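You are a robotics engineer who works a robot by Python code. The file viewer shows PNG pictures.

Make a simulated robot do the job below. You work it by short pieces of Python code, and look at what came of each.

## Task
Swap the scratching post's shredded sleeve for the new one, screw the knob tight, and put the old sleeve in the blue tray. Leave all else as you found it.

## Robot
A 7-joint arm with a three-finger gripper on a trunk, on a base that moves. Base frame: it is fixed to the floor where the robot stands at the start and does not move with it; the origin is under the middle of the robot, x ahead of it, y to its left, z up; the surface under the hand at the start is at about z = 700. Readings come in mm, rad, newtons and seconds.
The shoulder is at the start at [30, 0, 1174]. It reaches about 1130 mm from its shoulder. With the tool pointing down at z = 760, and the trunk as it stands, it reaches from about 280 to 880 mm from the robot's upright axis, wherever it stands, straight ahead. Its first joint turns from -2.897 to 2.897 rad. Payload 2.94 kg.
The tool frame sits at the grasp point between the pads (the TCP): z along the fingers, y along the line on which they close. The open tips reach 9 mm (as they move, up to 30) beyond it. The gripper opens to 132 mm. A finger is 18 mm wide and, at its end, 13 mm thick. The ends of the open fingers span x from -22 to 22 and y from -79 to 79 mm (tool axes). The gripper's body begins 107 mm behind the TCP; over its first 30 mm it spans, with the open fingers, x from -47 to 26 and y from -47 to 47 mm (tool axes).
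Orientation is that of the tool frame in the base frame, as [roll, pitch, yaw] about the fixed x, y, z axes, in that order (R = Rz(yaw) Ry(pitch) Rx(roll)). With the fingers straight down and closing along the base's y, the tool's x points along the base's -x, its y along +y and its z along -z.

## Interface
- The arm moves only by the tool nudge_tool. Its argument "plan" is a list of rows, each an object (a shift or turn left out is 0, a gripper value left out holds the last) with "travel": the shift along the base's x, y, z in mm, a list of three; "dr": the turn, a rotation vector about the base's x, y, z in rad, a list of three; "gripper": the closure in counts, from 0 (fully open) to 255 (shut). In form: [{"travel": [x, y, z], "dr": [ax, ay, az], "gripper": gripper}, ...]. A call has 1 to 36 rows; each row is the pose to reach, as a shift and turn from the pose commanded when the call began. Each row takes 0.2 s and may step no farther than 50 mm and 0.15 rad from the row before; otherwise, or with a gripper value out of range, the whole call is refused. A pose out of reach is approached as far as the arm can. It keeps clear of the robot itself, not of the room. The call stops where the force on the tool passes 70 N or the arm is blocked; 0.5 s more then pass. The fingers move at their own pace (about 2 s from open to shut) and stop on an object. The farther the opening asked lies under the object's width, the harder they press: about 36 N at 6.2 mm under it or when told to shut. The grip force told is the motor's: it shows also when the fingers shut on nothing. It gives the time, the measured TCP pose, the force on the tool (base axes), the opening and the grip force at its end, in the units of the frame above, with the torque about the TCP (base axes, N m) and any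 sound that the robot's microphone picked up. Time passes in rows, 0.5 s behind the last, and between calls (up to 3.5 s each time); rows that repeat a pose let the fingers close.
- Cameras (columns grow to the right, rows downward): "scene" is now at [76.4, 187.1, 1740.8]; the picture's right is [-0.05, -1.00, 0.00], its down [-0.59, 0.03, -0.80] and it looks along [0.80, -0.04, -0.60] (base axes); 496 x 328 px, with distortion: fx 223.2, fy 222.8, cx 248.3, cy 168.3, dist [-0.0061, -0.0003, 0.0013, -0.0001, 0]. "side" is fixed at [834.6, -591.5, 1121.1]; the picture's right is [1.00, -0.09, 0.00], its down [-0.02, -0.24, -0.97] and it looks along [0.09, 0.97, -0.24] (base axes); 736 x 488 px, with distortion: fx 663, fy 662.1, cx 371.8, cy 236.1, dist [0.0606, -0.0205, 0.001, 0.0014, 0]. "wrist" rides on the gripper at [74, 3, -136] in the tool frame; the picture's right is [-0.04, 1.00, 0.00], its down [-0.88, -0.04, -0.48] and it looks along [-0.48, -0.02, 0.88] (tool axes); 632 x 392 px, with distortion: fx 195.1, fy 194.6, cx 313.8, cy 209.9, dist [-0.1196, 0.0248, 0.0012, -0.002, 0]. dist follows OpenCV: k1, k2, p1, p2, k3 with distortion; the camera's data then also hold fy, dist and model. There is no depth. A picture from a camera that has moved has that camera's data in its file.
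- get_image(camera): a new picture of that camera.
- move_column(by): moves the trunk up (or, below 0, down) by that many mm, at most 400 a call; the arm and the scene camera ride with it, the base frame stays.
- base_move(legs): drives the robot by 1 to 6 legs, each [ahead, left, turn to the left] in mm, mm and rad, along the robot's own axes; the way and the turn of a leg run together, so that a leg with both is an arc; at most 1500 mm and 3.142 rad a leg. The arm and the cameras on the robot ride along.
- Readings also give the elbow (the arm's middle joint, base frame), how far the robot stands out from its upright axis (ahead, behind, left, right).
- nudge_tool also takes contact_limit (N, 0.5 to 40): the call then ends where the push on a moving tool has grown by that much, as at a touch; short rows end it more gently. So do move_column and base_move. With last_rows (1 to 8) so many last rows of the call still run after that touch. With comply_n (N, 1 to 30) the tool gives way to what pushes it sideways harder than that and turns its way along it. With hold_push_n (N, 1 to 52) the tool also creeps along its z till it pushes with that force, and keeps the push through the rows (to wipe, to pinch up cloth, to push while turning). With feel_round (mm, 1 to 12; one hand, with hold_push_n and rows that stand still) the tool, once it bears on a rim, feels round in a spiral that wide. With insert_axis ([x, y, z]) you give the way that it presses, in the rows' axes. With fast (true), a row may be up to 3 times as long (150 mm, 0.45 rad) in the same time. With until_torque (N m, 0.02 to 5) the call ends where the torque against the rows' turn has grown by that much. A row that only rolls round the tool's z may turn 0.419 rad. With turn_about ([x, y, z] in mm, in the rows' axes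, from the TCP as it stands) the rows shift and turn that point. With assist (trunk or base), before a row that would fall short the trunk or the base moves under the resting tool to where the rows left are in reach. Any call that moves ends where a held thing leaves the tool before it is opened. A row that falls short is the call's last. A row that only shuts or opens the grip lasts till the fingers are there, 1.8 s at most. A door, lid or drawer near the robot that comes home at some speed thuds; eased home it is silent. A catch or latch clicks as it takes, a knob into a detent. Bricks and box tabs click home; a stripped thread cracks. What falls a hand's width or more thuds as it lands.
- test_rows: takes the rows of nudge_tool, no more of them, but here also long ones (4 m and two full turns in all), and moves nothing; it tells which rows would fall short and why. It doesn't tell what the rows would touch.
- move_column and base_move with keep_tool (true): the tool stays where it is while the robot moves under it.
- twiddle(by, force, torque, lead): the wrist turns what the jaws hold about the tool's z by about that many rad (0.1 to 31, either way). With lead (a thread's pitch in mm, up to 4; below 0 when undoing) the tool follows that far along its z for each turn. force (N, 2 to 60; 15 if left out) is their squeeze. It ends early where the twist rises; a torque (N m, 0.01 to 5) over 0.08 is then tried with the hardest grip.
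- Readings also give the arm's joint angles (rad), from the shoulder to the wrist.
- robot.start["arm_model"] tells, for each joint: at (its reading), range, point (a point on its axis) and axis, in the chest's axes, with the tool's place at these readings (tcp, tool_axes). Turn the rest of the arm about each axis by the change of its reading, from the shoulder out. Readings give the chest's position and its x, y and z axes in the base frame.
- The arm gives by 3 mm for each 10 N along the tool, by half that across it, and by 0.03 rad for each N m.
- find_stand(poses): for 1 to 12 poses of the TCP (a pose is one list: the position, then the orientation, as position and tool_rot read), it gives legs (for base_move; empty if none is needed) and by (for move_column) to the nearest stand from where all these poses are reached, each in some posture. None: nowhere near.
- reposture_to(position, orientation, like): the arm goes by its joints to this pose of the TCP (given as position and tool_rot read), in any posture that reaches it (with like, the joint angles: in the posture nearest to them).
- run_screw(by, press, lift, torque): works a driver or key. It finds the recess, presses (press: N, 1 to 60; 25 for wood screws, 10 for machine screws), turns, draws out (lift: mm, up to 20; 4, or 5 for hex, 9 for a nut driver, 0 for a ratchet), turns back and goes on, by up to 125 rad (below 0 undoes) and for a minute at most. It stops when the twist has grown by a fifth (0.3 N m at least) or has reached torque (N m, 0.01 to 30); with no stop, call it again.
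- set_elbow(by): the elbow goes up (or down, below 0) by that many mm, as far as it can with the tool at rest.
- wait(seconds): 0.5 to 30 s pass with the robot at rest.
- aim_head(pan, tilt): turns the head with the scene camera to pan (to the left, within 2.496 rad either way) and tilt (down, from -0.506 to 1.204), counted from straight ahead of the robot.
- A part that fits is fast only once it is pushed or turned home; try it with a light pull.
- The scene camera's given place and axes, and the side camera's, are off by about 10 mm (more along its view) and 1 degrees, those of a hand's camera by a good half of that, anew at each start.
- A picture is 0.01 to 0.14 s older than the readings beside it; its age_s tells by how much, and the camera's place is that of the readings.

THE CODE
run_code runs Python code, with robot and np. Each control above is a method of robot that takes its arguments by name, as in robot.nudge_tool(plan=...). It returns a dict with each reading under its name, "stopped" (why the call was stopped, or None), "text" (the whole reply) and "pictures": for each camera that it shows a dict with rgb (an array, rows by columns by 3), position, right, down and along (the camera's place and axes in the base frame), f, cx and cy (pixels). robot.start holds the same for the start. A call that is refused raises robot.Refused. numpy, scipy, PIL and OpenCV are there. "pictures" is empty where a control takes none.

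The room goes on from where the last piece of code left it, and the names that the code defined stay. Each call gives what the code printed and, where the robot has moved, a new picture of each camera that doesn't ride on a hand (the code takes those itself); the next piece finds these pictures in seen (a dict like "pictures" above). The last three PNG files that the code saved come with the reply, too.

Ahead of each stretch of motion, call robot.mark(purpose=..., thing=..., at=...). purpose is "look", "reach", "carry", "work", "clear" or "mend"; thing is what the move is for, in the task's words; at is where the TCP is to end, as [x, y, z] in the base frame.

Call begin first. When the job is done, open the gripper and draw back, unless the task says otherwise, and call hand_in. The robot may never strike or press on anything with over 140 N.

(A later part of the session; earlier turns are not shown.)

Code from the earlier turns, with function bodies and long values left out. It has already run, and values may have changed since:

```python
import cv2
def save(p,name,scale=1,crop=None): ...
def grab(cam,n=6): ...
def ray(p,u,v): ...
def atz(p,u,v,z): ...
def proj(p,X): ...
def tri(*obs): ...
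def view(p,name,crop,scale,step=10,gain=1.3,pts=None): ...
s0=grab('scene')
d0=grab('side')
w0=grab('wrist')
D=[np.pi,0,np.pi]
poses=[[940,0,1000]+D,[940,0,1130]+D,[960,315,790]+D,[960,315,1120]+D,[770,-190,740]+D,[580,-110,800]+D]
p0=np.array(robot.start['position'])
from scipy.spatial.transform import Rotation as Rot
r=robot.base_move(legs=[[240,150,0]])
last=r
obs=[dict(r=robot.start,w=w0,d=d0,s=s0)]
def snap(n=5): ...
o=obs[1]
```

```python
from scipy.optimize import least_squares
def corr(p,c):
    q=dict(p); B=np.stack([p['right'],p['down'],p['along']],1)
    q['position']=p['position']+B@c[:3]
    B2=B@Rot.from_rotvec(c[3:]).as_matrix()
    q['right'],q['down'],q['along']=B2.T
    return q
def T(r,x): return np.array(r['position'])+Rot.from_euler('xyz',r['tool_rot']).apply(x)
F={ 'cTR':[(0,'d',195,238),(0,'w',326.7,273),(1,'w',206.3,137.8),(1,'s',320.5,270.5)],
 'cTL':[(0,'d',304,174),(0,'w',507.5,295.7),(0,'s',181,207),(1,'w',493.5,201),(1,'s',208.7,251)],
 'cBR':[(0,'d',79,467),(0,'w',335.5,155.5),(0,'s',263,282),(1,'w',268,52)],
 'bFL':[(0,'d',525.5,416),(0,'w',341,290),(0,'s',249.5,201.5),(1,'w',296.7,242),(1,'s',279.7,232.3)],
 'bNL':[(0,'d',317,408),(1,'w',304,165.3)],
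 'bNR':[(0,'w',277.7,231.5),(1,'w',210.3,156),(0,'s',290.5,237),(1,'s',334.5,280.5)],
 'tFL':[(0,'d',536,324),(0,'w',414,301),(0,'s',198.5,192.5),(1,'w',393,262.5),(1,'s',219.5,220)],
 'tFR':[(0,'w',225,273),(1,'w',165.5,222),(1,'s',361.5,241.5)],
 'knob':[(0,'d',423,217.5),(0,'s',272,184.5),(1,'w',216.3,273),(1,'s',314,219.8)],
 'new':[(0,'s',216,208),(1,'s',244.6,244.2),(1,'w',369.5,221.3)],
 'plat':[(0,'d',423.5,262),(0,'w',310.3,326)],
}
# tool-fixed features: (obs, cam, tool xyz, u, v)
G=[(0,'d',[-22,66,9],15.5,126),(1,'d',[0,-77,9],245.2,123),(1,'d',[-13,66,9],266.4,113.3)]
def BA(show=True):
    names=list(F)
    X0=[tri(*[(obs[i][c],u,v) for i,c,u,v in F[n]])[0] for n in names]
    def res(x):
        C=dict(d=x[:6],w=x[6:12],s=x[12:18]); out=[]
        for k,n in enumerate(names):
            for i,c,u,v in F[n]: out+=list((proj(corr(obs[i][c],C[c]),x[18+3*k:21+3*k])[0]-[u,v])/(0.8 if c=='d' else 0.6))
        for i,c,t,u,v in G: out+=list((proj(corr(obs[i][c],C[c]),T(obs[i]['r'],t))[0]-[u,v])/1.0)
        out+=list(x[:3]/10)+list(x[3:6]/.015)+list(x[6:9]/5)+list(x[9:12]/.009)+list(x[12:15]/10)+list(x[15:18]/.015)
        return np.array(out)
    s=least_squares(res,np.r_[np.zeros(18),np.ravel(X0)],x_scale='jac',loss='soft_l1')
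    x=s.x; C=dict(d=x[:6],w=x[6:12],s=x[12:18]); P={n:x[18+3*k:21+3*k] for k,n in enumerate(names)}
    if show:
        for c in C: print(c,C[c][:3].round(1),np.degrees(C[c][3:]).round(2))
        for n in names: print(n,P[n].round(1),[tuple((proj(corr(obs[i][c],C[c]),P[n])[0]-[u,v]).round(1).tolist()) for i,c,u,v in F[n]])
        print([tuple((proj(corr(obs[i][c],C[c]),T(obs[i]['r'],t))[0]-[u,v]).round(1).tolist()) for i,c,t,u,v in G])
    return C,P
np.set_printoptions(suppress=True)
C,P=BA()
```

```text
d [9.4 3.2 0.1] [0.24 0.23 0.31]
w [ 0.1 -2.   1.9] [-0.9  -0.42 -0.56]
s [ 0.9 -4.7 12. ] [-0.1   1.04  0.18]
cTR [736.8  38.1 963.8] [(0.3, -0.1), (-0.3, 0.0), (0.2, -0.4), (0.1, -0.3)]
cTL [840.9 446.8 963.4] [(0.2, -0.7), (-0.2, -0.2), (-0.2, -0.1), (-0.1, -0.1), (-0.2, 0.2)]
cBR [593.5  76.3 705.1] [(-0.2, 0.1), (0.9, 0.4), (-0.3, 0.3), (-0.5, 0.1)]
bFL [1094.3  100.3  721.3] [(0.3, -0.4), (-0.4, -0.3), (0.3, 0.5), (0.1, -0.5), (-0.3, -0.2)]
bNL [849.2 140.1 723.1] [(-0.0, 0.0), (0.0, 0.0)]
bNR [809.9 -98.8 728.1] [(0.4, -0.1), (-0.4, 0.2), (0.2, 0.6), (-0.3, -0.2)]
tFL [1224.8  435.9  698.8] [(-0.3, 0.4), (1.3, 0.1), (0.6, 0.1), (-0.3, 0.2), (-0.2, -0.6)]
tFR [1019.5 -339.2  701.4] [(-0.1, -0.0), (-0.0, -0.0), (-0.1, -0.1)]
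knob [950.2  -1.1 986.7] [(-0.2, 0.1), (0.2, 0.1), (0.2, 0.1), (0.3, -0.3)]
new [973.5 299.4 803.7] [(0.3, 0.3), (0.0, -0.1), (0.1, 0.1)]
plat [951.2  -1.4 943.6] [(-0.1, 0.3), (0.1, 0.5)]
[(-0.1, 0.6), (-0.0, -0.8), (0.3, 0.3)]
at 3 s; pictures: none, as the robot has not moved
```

```python
RD=Rot.from_euler('xyz',D)
def brief(r):
    print({k:r.get(k) for k in ('stopped','time','position','tool_rot','ft_force','wrist_torque','opening','grasp_force','joint angles')})
def path(pts,step=38,rad=40,nmin=2):
    pts=[np.array(p,float) for p in pts]; dense=[pts[0]]
    for i in range(1,len(pts)-1):
        a,b,c=pts[i-1],pts[i],pts[i+1]
        ri=rad[i-1] if np.ndim(rad) else rad
        la,lc=np.linalg.norm(a-b),np.linalg.norm(c-b)
        ra=min(ri,la*(1 if i==1 else .5)); rc=min(ri,lc*(1 if i==len(pts)-2 else .5))
        A=b+(a-b)/la*ra; Cc=b+(c-b)/lc*rc
        for t in np.linspace(0,1,20): dense.append((1-t)**2*A+2*t*(1-t)*b+t*t*Cc)
    dense.append(pts[-1]); dense=np.array(dense)
    s=np.r_[0,np.cumsum(np.linalg.norm(np.diff(dense,axis=0),axis=1))]; L=s[-1]
    n=nmin
    while True:
        k=np.arange(n); w=np.minimum(1,np.minimum(k+1,n-k)/3.0)
        if L*w.max()/w.sum()<=step: break
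        n+=1
    u=np.cumsum(w)/w.sum()*L
    return np.stack([np.interp(u,s,dense[:,j]) for j in range(3)],1)
def mkplan(wps,grip=None,R=RD,step=38,rad=40,nmin=2,frm=None):
    p=np.array(last['position'] if frm is None else frm,float)
    rows=path([p]+list(wps),step,rad,nmin); n=len(rows)
    rv=np.zeros(3) if R is None else (R*Rot.from_euler('xyz',last['tool_rot']).inv()).as_rotvec()
    pl=[]
    for i,q in enumerate(rows):
        row=dict(travel=(q-p).tolist(),dr=(rv*(i+1)/n).tolist())
        if grip is not None: row['gripper']=int(grip)
        pl.append(row)
    return pl
def run(pl,full=False,**kw):
    global last
    last=robot.nudge_tool(plan=pl,**kw)
    print(last['text']) if full else brief(last)
    return last
def go(wps,grip=None,R=RD,step=38,rad=40,nmin=2,full=False,**kw):
    return run(mkplan(wps,grip,R,step,rad,nmin),full,**kw)
robot.mark(purpose='reach',thing='knob',at=[950.5,-1.3,992])
go([[950.5,-1.3,1065],[950.5,-1.3,1030]],grip=130,full=True)
o=snap()
view(o['d'],'d.png',(370,110,480,280),7,10)
view(o['w'],'w.png',(210,100,430,300),5,10,pts=proj(corr(o['w'],C['w']),[P['knob']]))
```

```text
time: 5.6
position: [950.7, -0.5, 1030.6]
tool_rot: [3.141, 0.003, -3.138]
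ft_force: [0.8, 1.0, 0.0]
wrist_torque: [0.0, 0.0, 0.0]
opening: 64.4
grasp_force: 0.1
joint angles: [0.216, 0.555, 0.302, 1.251, 0.002, 1.026, -0.227]
elbow: [578.6, 83.5, 1478.1]
joints allow a turn about the tool's z of: [3.142, -2.793]
trunk travel left (down, up): [-238.0, 302.0]
robot x, y, heading: [243.6, 152.0, -0.003]
stands out: [768.0, 287.0, 271.0, 270.0]
chest position: [247.1, 150.2, 1172.7]
chest axes: [[1.0, -0.0059, -0.0057], [0.0059, 1.0, 0.0002], [0.0057, -0.0002, 1.0]]
head pan, tilt: [-0.049, 0.634]
at 6 s; pictures: scene, side, d.png, w.png
```

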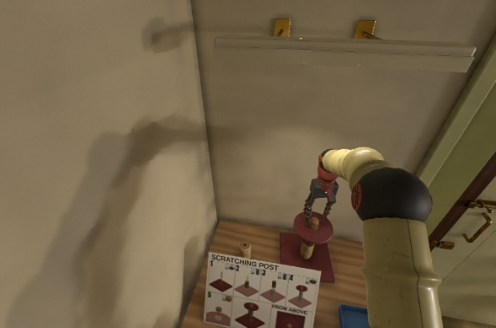

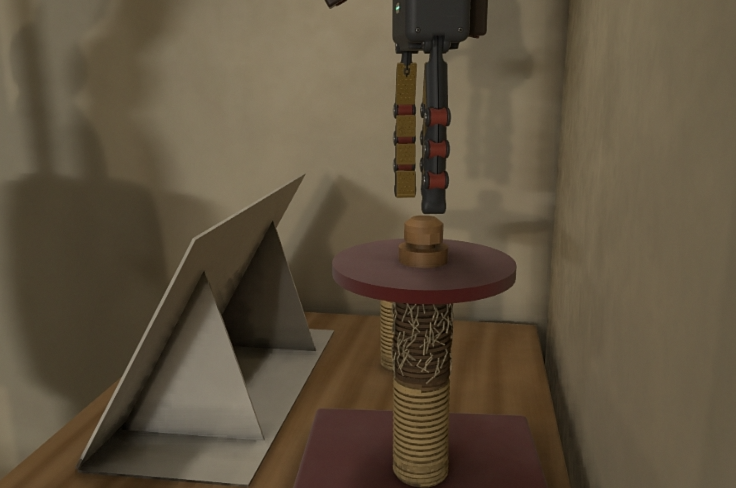

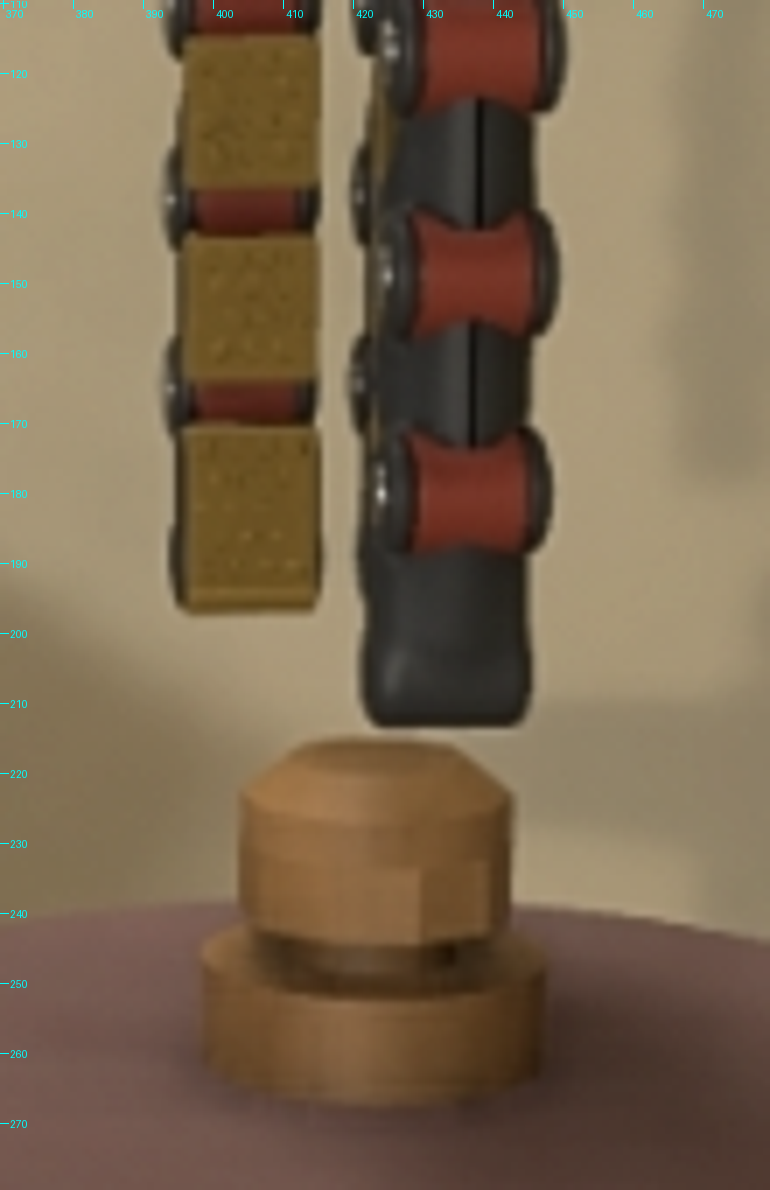

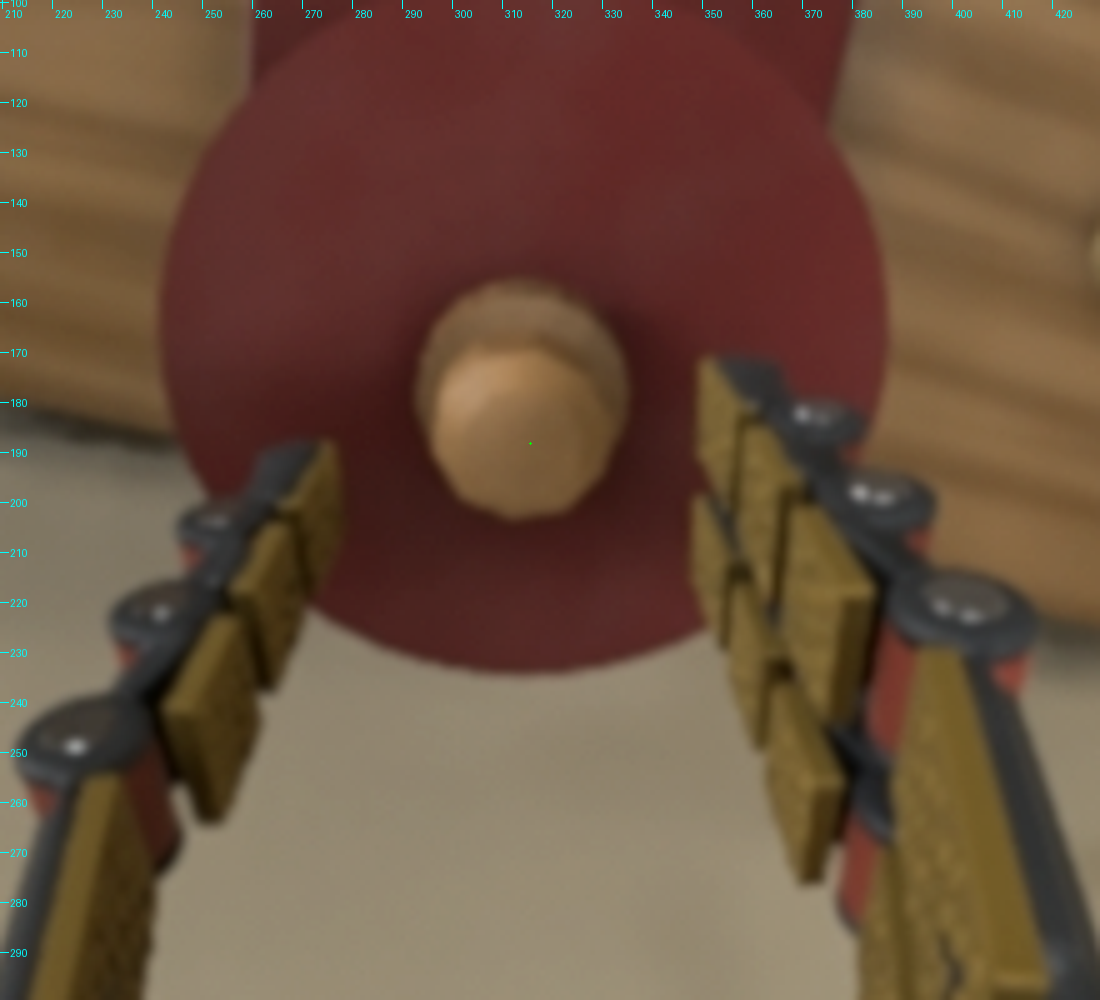

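```python
o=obs[2]; r=o['r']
wc=corr(o['w'],C['w']); dc=corr(o['d'],C['d'])
def tips(r,e,op=None):
    h=(op or r['opening'])/2
    return [T(r,t) for t in ([9,-h,e],[-9,-h,e],[22,h,e],[4,h,e],[-4,h,e],[-22,h,e])]
for e in (24,26,28,30):
    print(e,proj(dc,[T(r,[0,-43,e]),T(r,[13,32.2,e])]).round(1).tolist())
view(o['w'],'w.png',(255,145,375,235),10,10,gain=2,pts=proj(wc,tips(r,28)))
print(proj(wc,tips(r,28)))
view(obs[1]['w'],'w1.png',(205,165,425,250),6,10,gain=1.6,pts=proj(corr(obs[1]['w'],C['w']),tips(obs[1]['r'],9)))
save(o['w'],'w2.png',2)
```

```text
24 [[432.7, 205.3], [404.4, 190.5]]
26 [[432.7, 207.6], [404.4, 192.6]]
28 [[432.6, 209.9], [404.4, 194.6]]
30 [[432.6, 212.2], [404.4, 196.7]]
[[280.01371104 187.6745134 ]
 [282.31065772 205.34526241]
 [352.77952671 171.50662399]
 [351.75668836 190.64871755]
 [351.30385353 198.60745782]
 [350.29859819 215.35086749]]
at 6 s; pictures: w.png, w1.png, w2.png
```

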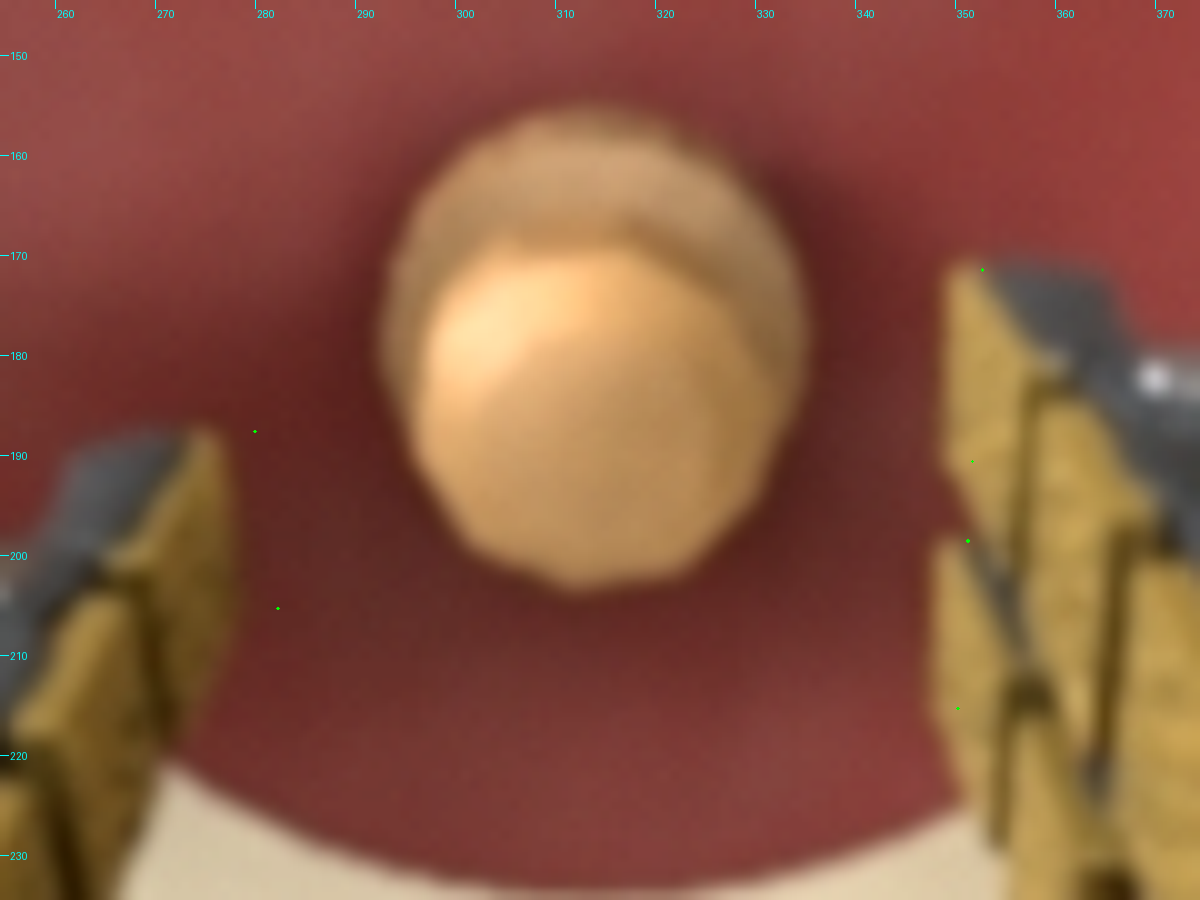

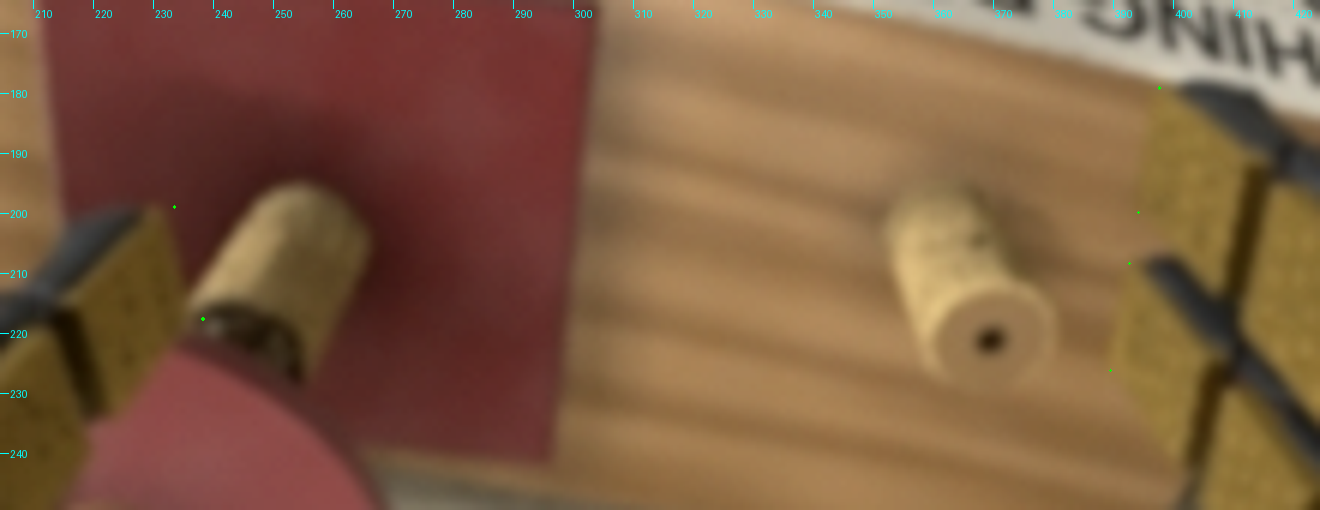

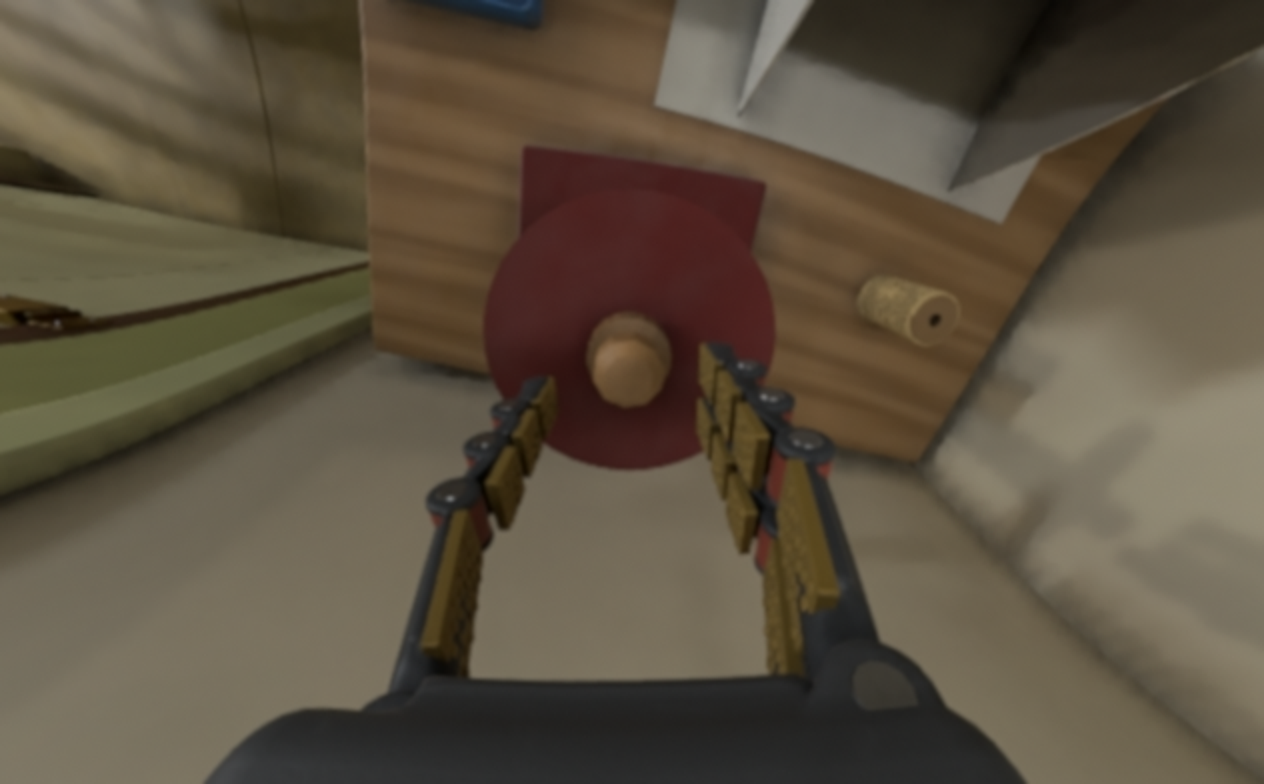

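```python
from scipy.ndimage import map_coordinates, gaussian_filter1d
def circ(c,rad,ang): return np.array(c)+rad*np.stack([np.cos(ang),np.sin(ang),0*ang],1)
def edges(p,c,rad,ang,w=4,minc=4):
    a=proj(p,circ(c,rad,ang)); b=proj(p,circ(c,rad,ang+.01)); out=[]
    img=p['rgb'].astype(float)
    for q,q2 in zip(a,b):
        t=q2-q; t/=np.linalg.norm(t); n=np.array([t[1],-t[0]])
        s=np.arange(-w-2,w+2.01,.2)
        pr=np.mean([np.stack([map_coordinates(img[...,k],[q[1]+s*n[1]+j*t[1],q[0]+s*n[0]+j*t[0]],order=1) for k in range(3)],1) for j in (-.7,0,.7)],0)
        g=np.linalg.norm(gaussian_filter1d(pr,4,axis=0,order=1),axis=1)*5
        g[np.abs(s)>w]=0; i=g.argmax()
        if g[i]>minc and abs(s[i])<w-.1: out.append(q+s[i]*n)
    return np.array(out)
def rays(p,uv):
    K=np.array([[p['f'],0,p['cx']],[0,p['fy'],p['cy']],[0,0,1]])
    x=cv2.undistortPointsIter(np.array(uv,float).reshape(-1,1,2),K,np.array(p['dist'],float),None,None,(3,50,1e-9))[:,0]
    return x[:,:1]*p['right']+x[:,1:]*p['down']+p['along']
def circres(p,uv,c,rad):
    d=rays(p,uv); X=p['position']+d*((c[2]-p['position'][2])/d[:,2])[:,None]
    ang=np.arctan2(X[:,1]-c[1],X[:,0]-c[0])
    a=proj(p,circ(c,rad,ang)); t=proj(p,circ(c,rad,ang+.01))-a; t/=np.linalg.norm(t,axis=1)[:,None]
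    e=uv-a; return e[:,0]*t[:,1]-e[:,1]*t[:,0]
c0=[950.5,-2,943.6]
CI={'plat':dict(x0=c0+[87],o=[
 (2,'w',edges(wc,c0,87,np.radians(np.r_[-25:25:5,72:125:6,-125:-70:6]))),
 (0,'d',edges(corr(d0,C['d']),c0,87,np.radians(np.r_[0:60:6,120:180:6,-140:-50:8]),w=3)),
 (0,'w',edges(corr(w0,C['w']),c0,87,np.radians(np.r_[50:110:10,-110:-50:10]),w=3)),
 (1,'w',edges(corr(obs[1]['w'],C['w']),c0,87,np.radians(np.r_[-20:100:10]),w=3))])}
F.pop('plat',None)
F['new'].append((2,'w',467.3,159.7)); F['bNR'].append((2,'w',262,72.7)); F['bNL'].append((2,'w',382.5,91.5)); F['tFR'].append((2,'w',187,174.5))
G=G[:3]+[(2,'d',[0,-43,29.5],433.3,213.3),(2,'d',[13,32.2,29.5],405.3,196.8),
 (2,'w',[9,-32.2,29],276.6,187.3),(2,'w',[-9,-32.2,29],278.7,204.5),(2,'w',[22,32.2,29],349.3,170.6),(2,'w',[4,32.2,29],348.7,190.3),(2,'w',[-4,32.2,29],347.9,198.3),(2,'w',[-22,32.2,29],347.4,215)]
def BA(show=True):
    names=list(F); cn=list(CI)
    X0=[tri(*[(obs[i][c],u,v) for i,c,u,v in F[n]])[0] for n in names]; m=18+3*len(names)
    def res(x):
        C=dict(d=x[:6],w=x[6:12],s=x[12:18]); out=[]
        for k,n in enumerate(names):
            for i,c,u,v in F[n]: out+=list((proj(corr(obs[i][c],C[c]),x[18+3*k:21+3*k])[0]-[u,v])/(1 if c=='d' else 0.8))
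        for i,c,t,u,v in G: out+=list((proj(corr(obs[i][c],C[c]),T(obs[i]['r'],t))[0]-[u,v])/(2 if i<2 else .5))
        for k,n in enumerate(cn):
            q=x[m+4*k:m+4*k+4]
            for i,c,uv in CI[n]['o']: out+=list(circres(corr(obs[i][c],C[c]),uv,q[:3],q[3])/(2 if (i<2 and c=='w') else .6))
        out+=list(x[:3]/10)+list(x[3:6]/.015)+list(x[6:9]/5)+list(x[9:12]/.009)+list(x[12:15]/10)+list(x[15:18]/.015)
        return np.array(out)
    s=least_squares(res,np.r_[np.zeros(18),np.ravel(X0),np.ravel([CI[n]['x0'] for n in cn])],x_scale='jac',loss='soft_l1')
    x=s.x; C=dict(d=x[:6],w=x[6:12],s=x[12:18]); P={n:x[18+3*k:21+3*k] for k,n in enumerate(names)}
    for k,n in enumerate(cn): P[n]=x[m+4*k:m+4*k+4]
    if show:
        for c in C: print(c,C[c][:3].round(1),np.degrees(C[c][3:]).round(2))
        for n in names: print(n,P[n].round(1),[tuple((proj(corr(obs[i][c],C[c]),P[n])[0]-[u,v]).round(1).tolist()) for i,c,u,v in F[n]])
        for n in cn: print(n,P[n].round(1),[round(float(np.sqrt(np.mean(circres(corr(obs[i][c],C[c]),uv,P[n][:3],P[n][3])**2))),2) for i,c,uv in CI[n]['o']])
        print([tuple((proj(corr(obs[i][c],C[c]),T(obs[i]['r'],t))[0]-[u,v]).round(1).tolist()) for i,c,t,u,v in G])
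    return C,P
C,P=BA()
def aty(p,u,v,y):
    o,d=ray(p,u,v); return o+d*(y-o[1])/d[1]
dc=corr(d0,C['d'])
for n,u,v in [('knobL top',403.7,223),('knobR top',443,223.5),('knobL bot',403.5,239),('hubL top',398,245.5),('hubR top',447.7,246),('hubL bot',398.3,260),('sleeve joint L',393,378),('sleeve joint R',449.5,379),('sleeve bot L',392.5,468)]: print(n,aty(dc,u,v,P['plat'][1]).round(1))
wc=corr(obs[2]['w'],C['w'])
print(atz(wc,292.3,178,958),atz(wc,335.5,177,958))
```

```text
d [ 8.2 -1.9  0.8] [-0.15  0.3   0.27]
w [ 2.9 -1.1  2. ] [-0.6  -0.38 -0.43]
s [-1.5 -6.3 10. ] [-0.22  1.01  0.25]
cTR [736.1  41.2 963.5] [(0.3, 0.1), (-0.2, 0.2), (0.1, -0.6), (-0.0, -0.4)]
cTL [841.5 450.9 962. ] [(0.5, -1.6), (0.1, -0.4), (-0.2, -0.1), (-0.4, -0.3), (-0.2, 0.1)]
cBR [591.7  79.6 702.9] [(-0.3, -0.0), (0.7, 0.1), (-0.3, 0.4), (-0.5, 0.5)]
bFL [1095.1  103.4  718.6] [(-0.1, -0.0), (-0.3, 0.1), (0.4, 0.5), (0.2, -0.0), (-0.4, -0.3)]
bNL [849.4 142.3 720.9] [(0.2, 0.3), (-0.4, 0.6), (0.6, -0.6)]
bNR [809.5 -97.4 724. ] [(-0.0, -0.2), (-0.5, 0.6), (0.4, 0.8), (-0.3, -0.2), (0.4, -0.1)]
tFL [1226.9  440.1  694.2] [(-0.3, 0.5), (1.4, 0.2), (0.7, 0.2), (-0.3, 0.3), (-0.2, -0.6)]
tFR [1017.7 -337.2  698.1] [(-0.2, 0.1), (-0.1, 0.0), (-0.1, 0.1), (0.1, -0.0)]
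knob [949.9   2.1 986.6] [(-0.5, 0.5), (0.1, -0.1), (0.1, 0.7), (0.1, -0.5)]
new [971.4 302.2 804.1] [(0.4, 0.4), (0.1, -0.0), (0.2, -0.0), (0.1, 0.1)]
plat [950.4   0.2 946.2  85.4] [0.18, 0.13, 0.52, 0.72]
[(-0.6, 0.8), (0.1, -0.6), (0.3, -0.4), (0.0, -0.2), (-0.4, 0.1), (0.3, 0.1), (0.6, 0.5), (-0.2, 0.4), (-0.4, -0.2), (0.1, -0.2), (-0.2, -0.2)]
knobL top [932.    0.2 982.7]
knobR top [968.9   0.2 981.2]
knobL bot [931.9   0.2 967.4]
hubL top [926.8   0.2 961.3]
hubR top [973.9   0.2 959.4]
hubL bot [927.2   0.2 947.2]
sleeve joint L [922.6   0.2 827. ]
sleeve joint R [978.8   0.2 823.1]
sleeve bot L [922.4   0.2 728.4]
[948.96853065 -24.06169778 958.        ] [949.34909488  23.98549162 958.        ]
at 6 s; pictures: none, as the robot has not moved
```

```python
AX=np.array([950.1,0.1])
def cnt(mm): return int(round(255*(1-mm/131.6)))
robot.mark(purpose='reach',thing='knob',at=[*AX,995])
go([[*AX,995]],grip=cnt(50),step=15)
o=snap(3); view(o['d'],'d0.png',(370,170,480,300),7,10)
robot.mark(purpose='work',thing='knob',at=[*AX,997])
last=robot.twiddle(by=-6.28,force=25,torque=1.0,lead=-2); print(last['text'])
o=snap(); view(o['d'],'d.png',(370,170,480,300),7,10)
view(o['w'],'w.png',(255,145,375,245),8,10,gain=2)
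```

```text
{'stopped': None, 'time': 6.8, 'position': [950.4, 0.4, 994.4], 'tool_rot': [3.138, -0.003, 3.136], 'ft_force': [-0.5, 1.1, -0.6], 'wrist_torque': [0.01, 0.0, -0.01], 'opening': 50.4, 'grasp_force': 0.1, 'joint angles': [0.215, 0.581, 0.328, 1.257, 0.002, 0.97, -0.218]}
time: 27.9
position: [949.8, 0.3, 998.3]
tool_rot: [-3.128, -0.014, 3.131]
ft_force: [-0.2, -0.2, 0.0]
mean force: [-0.35, 0.47, -0.29]
wrist_torque: [0.0, -0.02, 0.0]
opening: 51.7
grasp_force: 0.1
joint angles: [0.209, 0.564, 0.365, 1.227, -0.017, 0.99, -0.195]
elbow: [584.7, 82.6, 1463.3]
trunk travel left (down, up): [-238.0, 302.0]
robot x, y, heading: [243.6, 152.0, -0.003]
stands out: [770.0, 287.0, 271.0, 270.0]
chest position: [247.4, 150.1, 1172.7]
chest axes: [[1.0, -0.0059, -0.0059], [0.0059, 1.0, 0.0002], [0.0059, -0.0002, 1.0]]
head pan, tilt: [-0.049, 0.634]
fingers rolled: -6.283
strokes: 4
at 28 s; pictures: scene, side, d0.png, d.png, w.png
```

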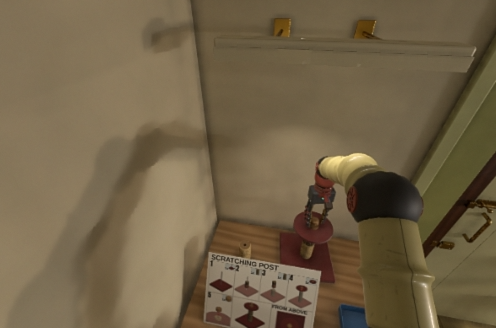

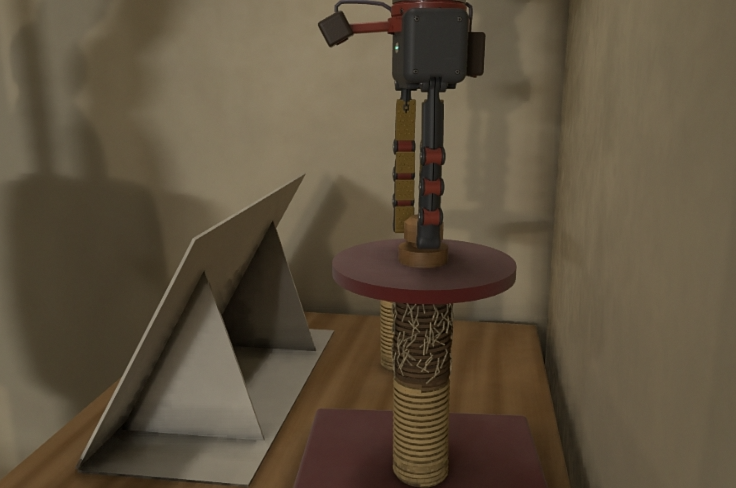

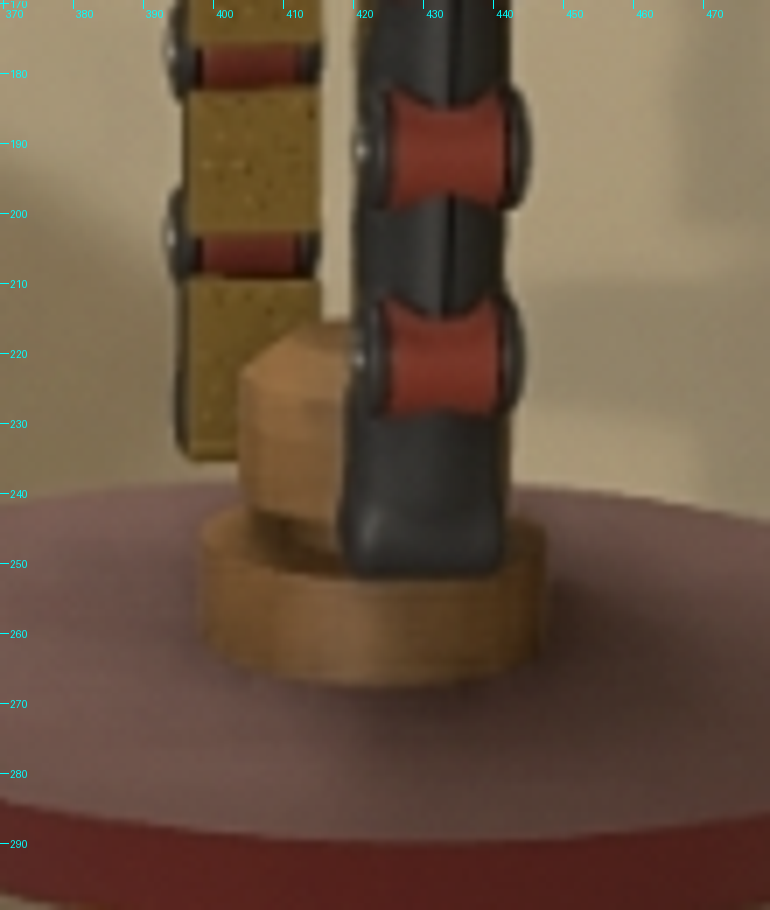

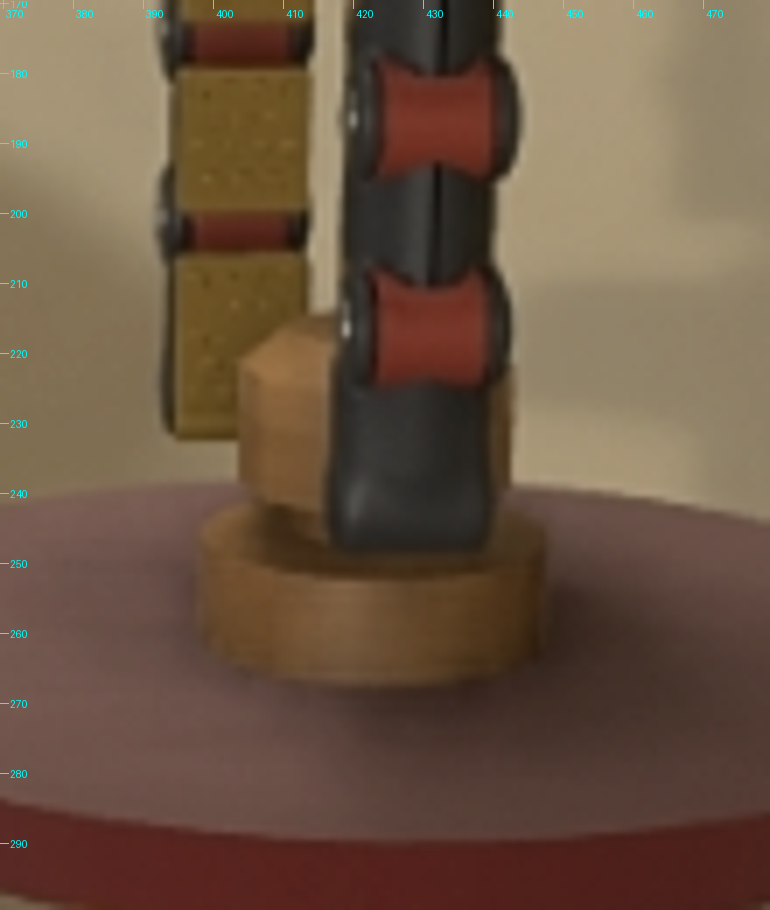

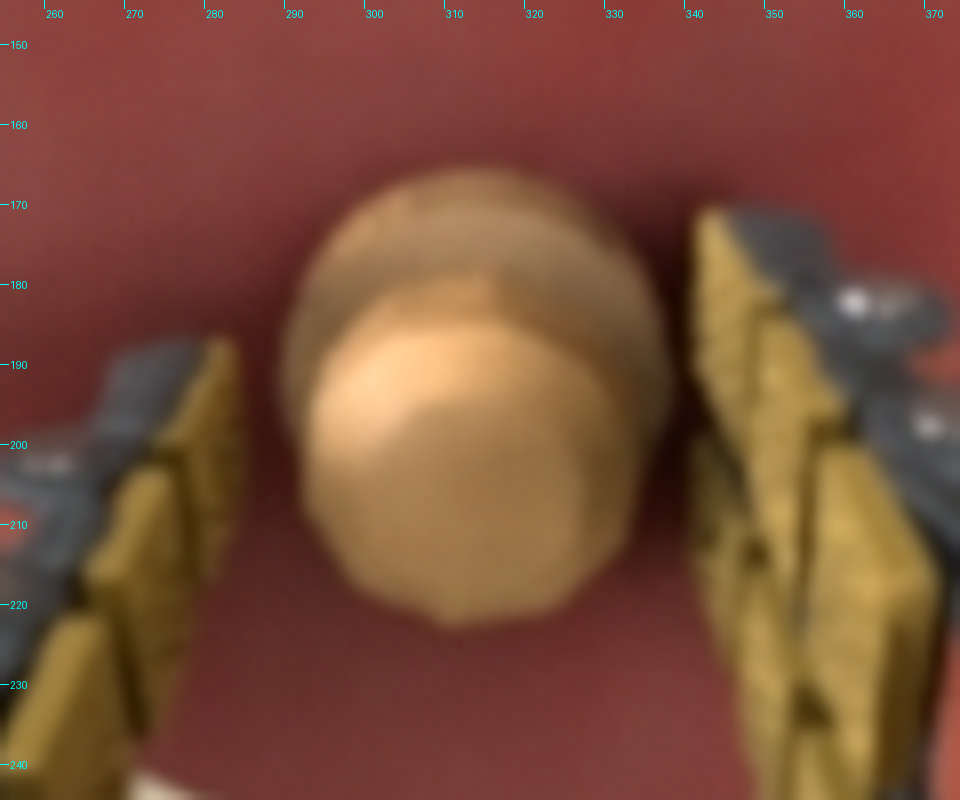

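```python
def prof(p,u0,u1,v0,v1): return p['rgb'][v0:v1,u0:u1].astype(float).mean(1)
def shift(a,b):
    x=np.arange(len(a)); best=[]
    for s in np.arange(-4,4,.05):
        bb=np.stack([np.interp(x+s,x,b[:,k]) for k in range(3)],1)
        best.append((np.sum((np.diff(a-bb,axis=0)[3:-3])**2),s))
    return min(best)[1]
for box in [(407,413,236,247),(415,418,208,221),(406,410,212,228)]:
    print(shift(prof(obs[3]['d'],*box),prof(obs[4]['d'],*box)))
```

```text
-1.1000000000000103
-1.20000000000001
-1.20000000000001
at 28 s; pictures: none, as the robot has not moved
```

```python
robot.mark(purpose='work',thing='knob',at=[*AX,1004])
last=robot.twiddle(by=-25,force=25,torque=1.0,lead=-1.25); print(last['text'])
o=snap(); view(o['d'],'d.png',(370,170,480,300),7,10)
view(o['w'],'w.png',(255,145,375,245),8,10,gain=2)
```

```text
time: 83.0
position: [951.3, 1.1, 1007.9]
tool_rot: [3.14, 0.002, -0.707]
ft_force: [-1.2, 0.5, -0.2]
wrist_torque: [0.0, 0.01, 0.01]
opening: 34.8
grasp_force: 35.9
joint angles: [0.213, 0.539, 0.394, 1.201, 0.0, 1.004, -2.656]
elbow: [584.6, 82.4, 1467.3]
trunk travel left (down, up): [-238.0, 302.0]
robot x, y, heading: [243.6, 152.0, -0.003]
stands out: [790.0, 287.0, 271.0, 270.0]
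chest position: [247.2, 150.1, 1172.7]
chest axes: [[1.0, -0.0059, -0.0058], [0.0059, 1.0, 0.0002], [0.0058, -0.0003, 1.0]]
head pan, tilt: [-0.049, 0.634]
fingers rolled: -21.293
strokes: 8
stopped: it has come off its thread and is still held
at 83 s; pictures: scene, side, d.png, w.png
```

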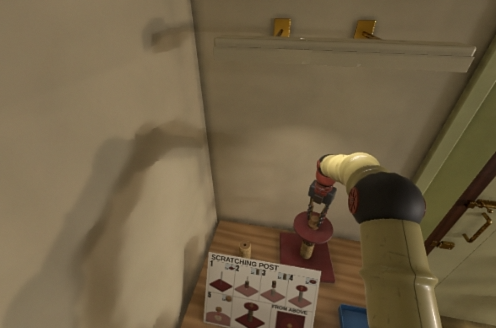

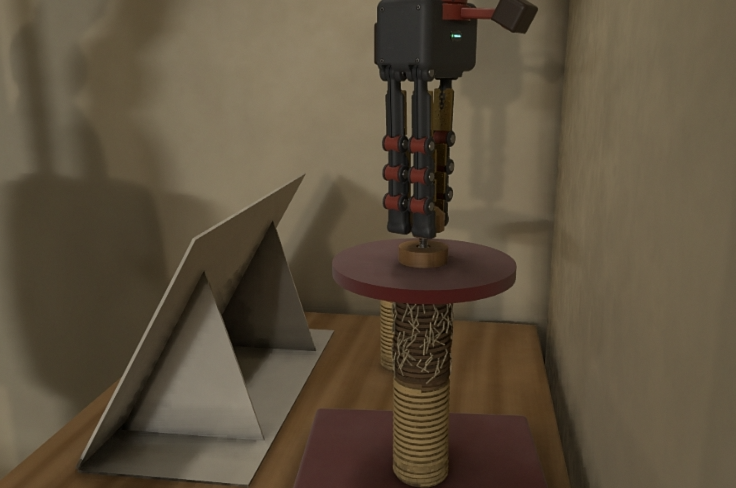

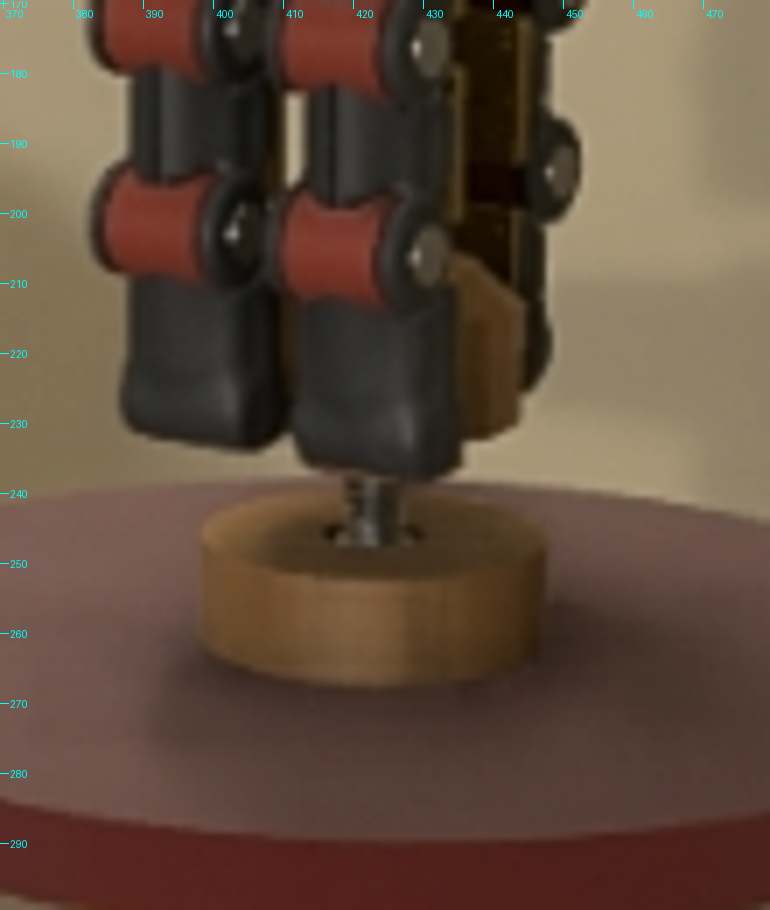

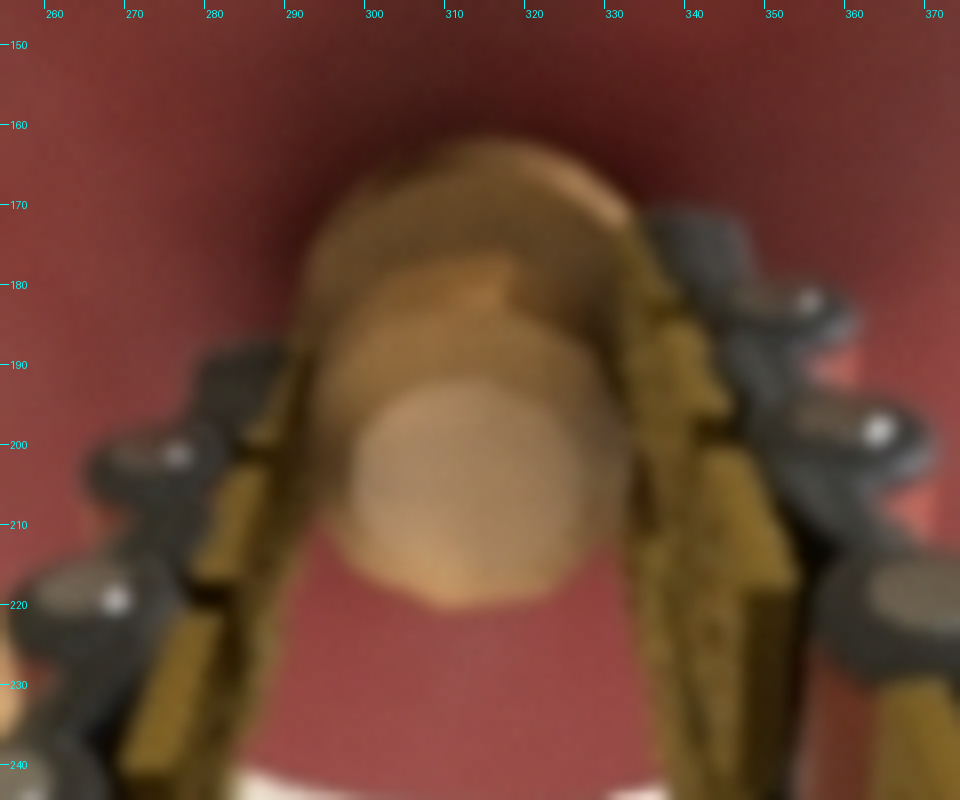

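```python
knob_off=obs[-1]
KP=np.array([915,-205.])
robot.mark(purpose='carry',thing='knob',at=[*KP,738])
p=np.array(last['position'])
go([p+[0,0,32]],R=None,step=14)
o=snap(); view(o['d'],'d.png',(370,160,480,290),8,10)
cw=lambda i: corr(obs[i]['w'],C['w'])
print(tri((cw(0),280,203),(cw(1),208,113)),tri((cw(0),221,192),(cw(1),140,104)))
for z in (730,745):
    print([atz(cw(0),u,v,z).round().tolist() for u,v in [(222,115),(292.5,128),(280,204),(221,193)]])
print([atz(cw(0),u,v,700).round().tolist() for u,v in [(226,101),(225,273),(319.5,216.5)]])
save(o['w'],'w.png',2)
```

```text
{'stopped': None, 'time': 84.1, 'position': [950.0, 0.7, 1039.8], 'tool_rot': [3.14, 0.0, -0.707], 'ft_force': [0.0, -1.0, -0.3], 'wrist_torque': [0.02, 0.02, -0.03], 'opening': 34.8, 'grasp_force': 22.6, 'joint angles': [0.215, 0.511, 0.374, 1.199, 0.0, 1.054, -2.658]}
(array([707.4, -73.4, 732. ]), [3.2, 3.2]) (array([ 667.8, -233.8,  735.1]), [0.3, 0.3])
[[476.0, -186.0, 730.0], [516.0, -24.0, 730.0], [714.0, -77.0, 730.0], [673.0, -238.0, 730.0]]
[[476.0, -179.0, 745.0], [515.0, -23.0, 745.0], [706.0, -74.0, 745.0], [667.0, -229.0, 745.0]]
[[446.0, -183.0, 700.0], [1015.0, -335.0, 700.0], [776.0, 31.0, 700.0]]
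at 84 s; pictures: scene, side, d.png, w.png
```

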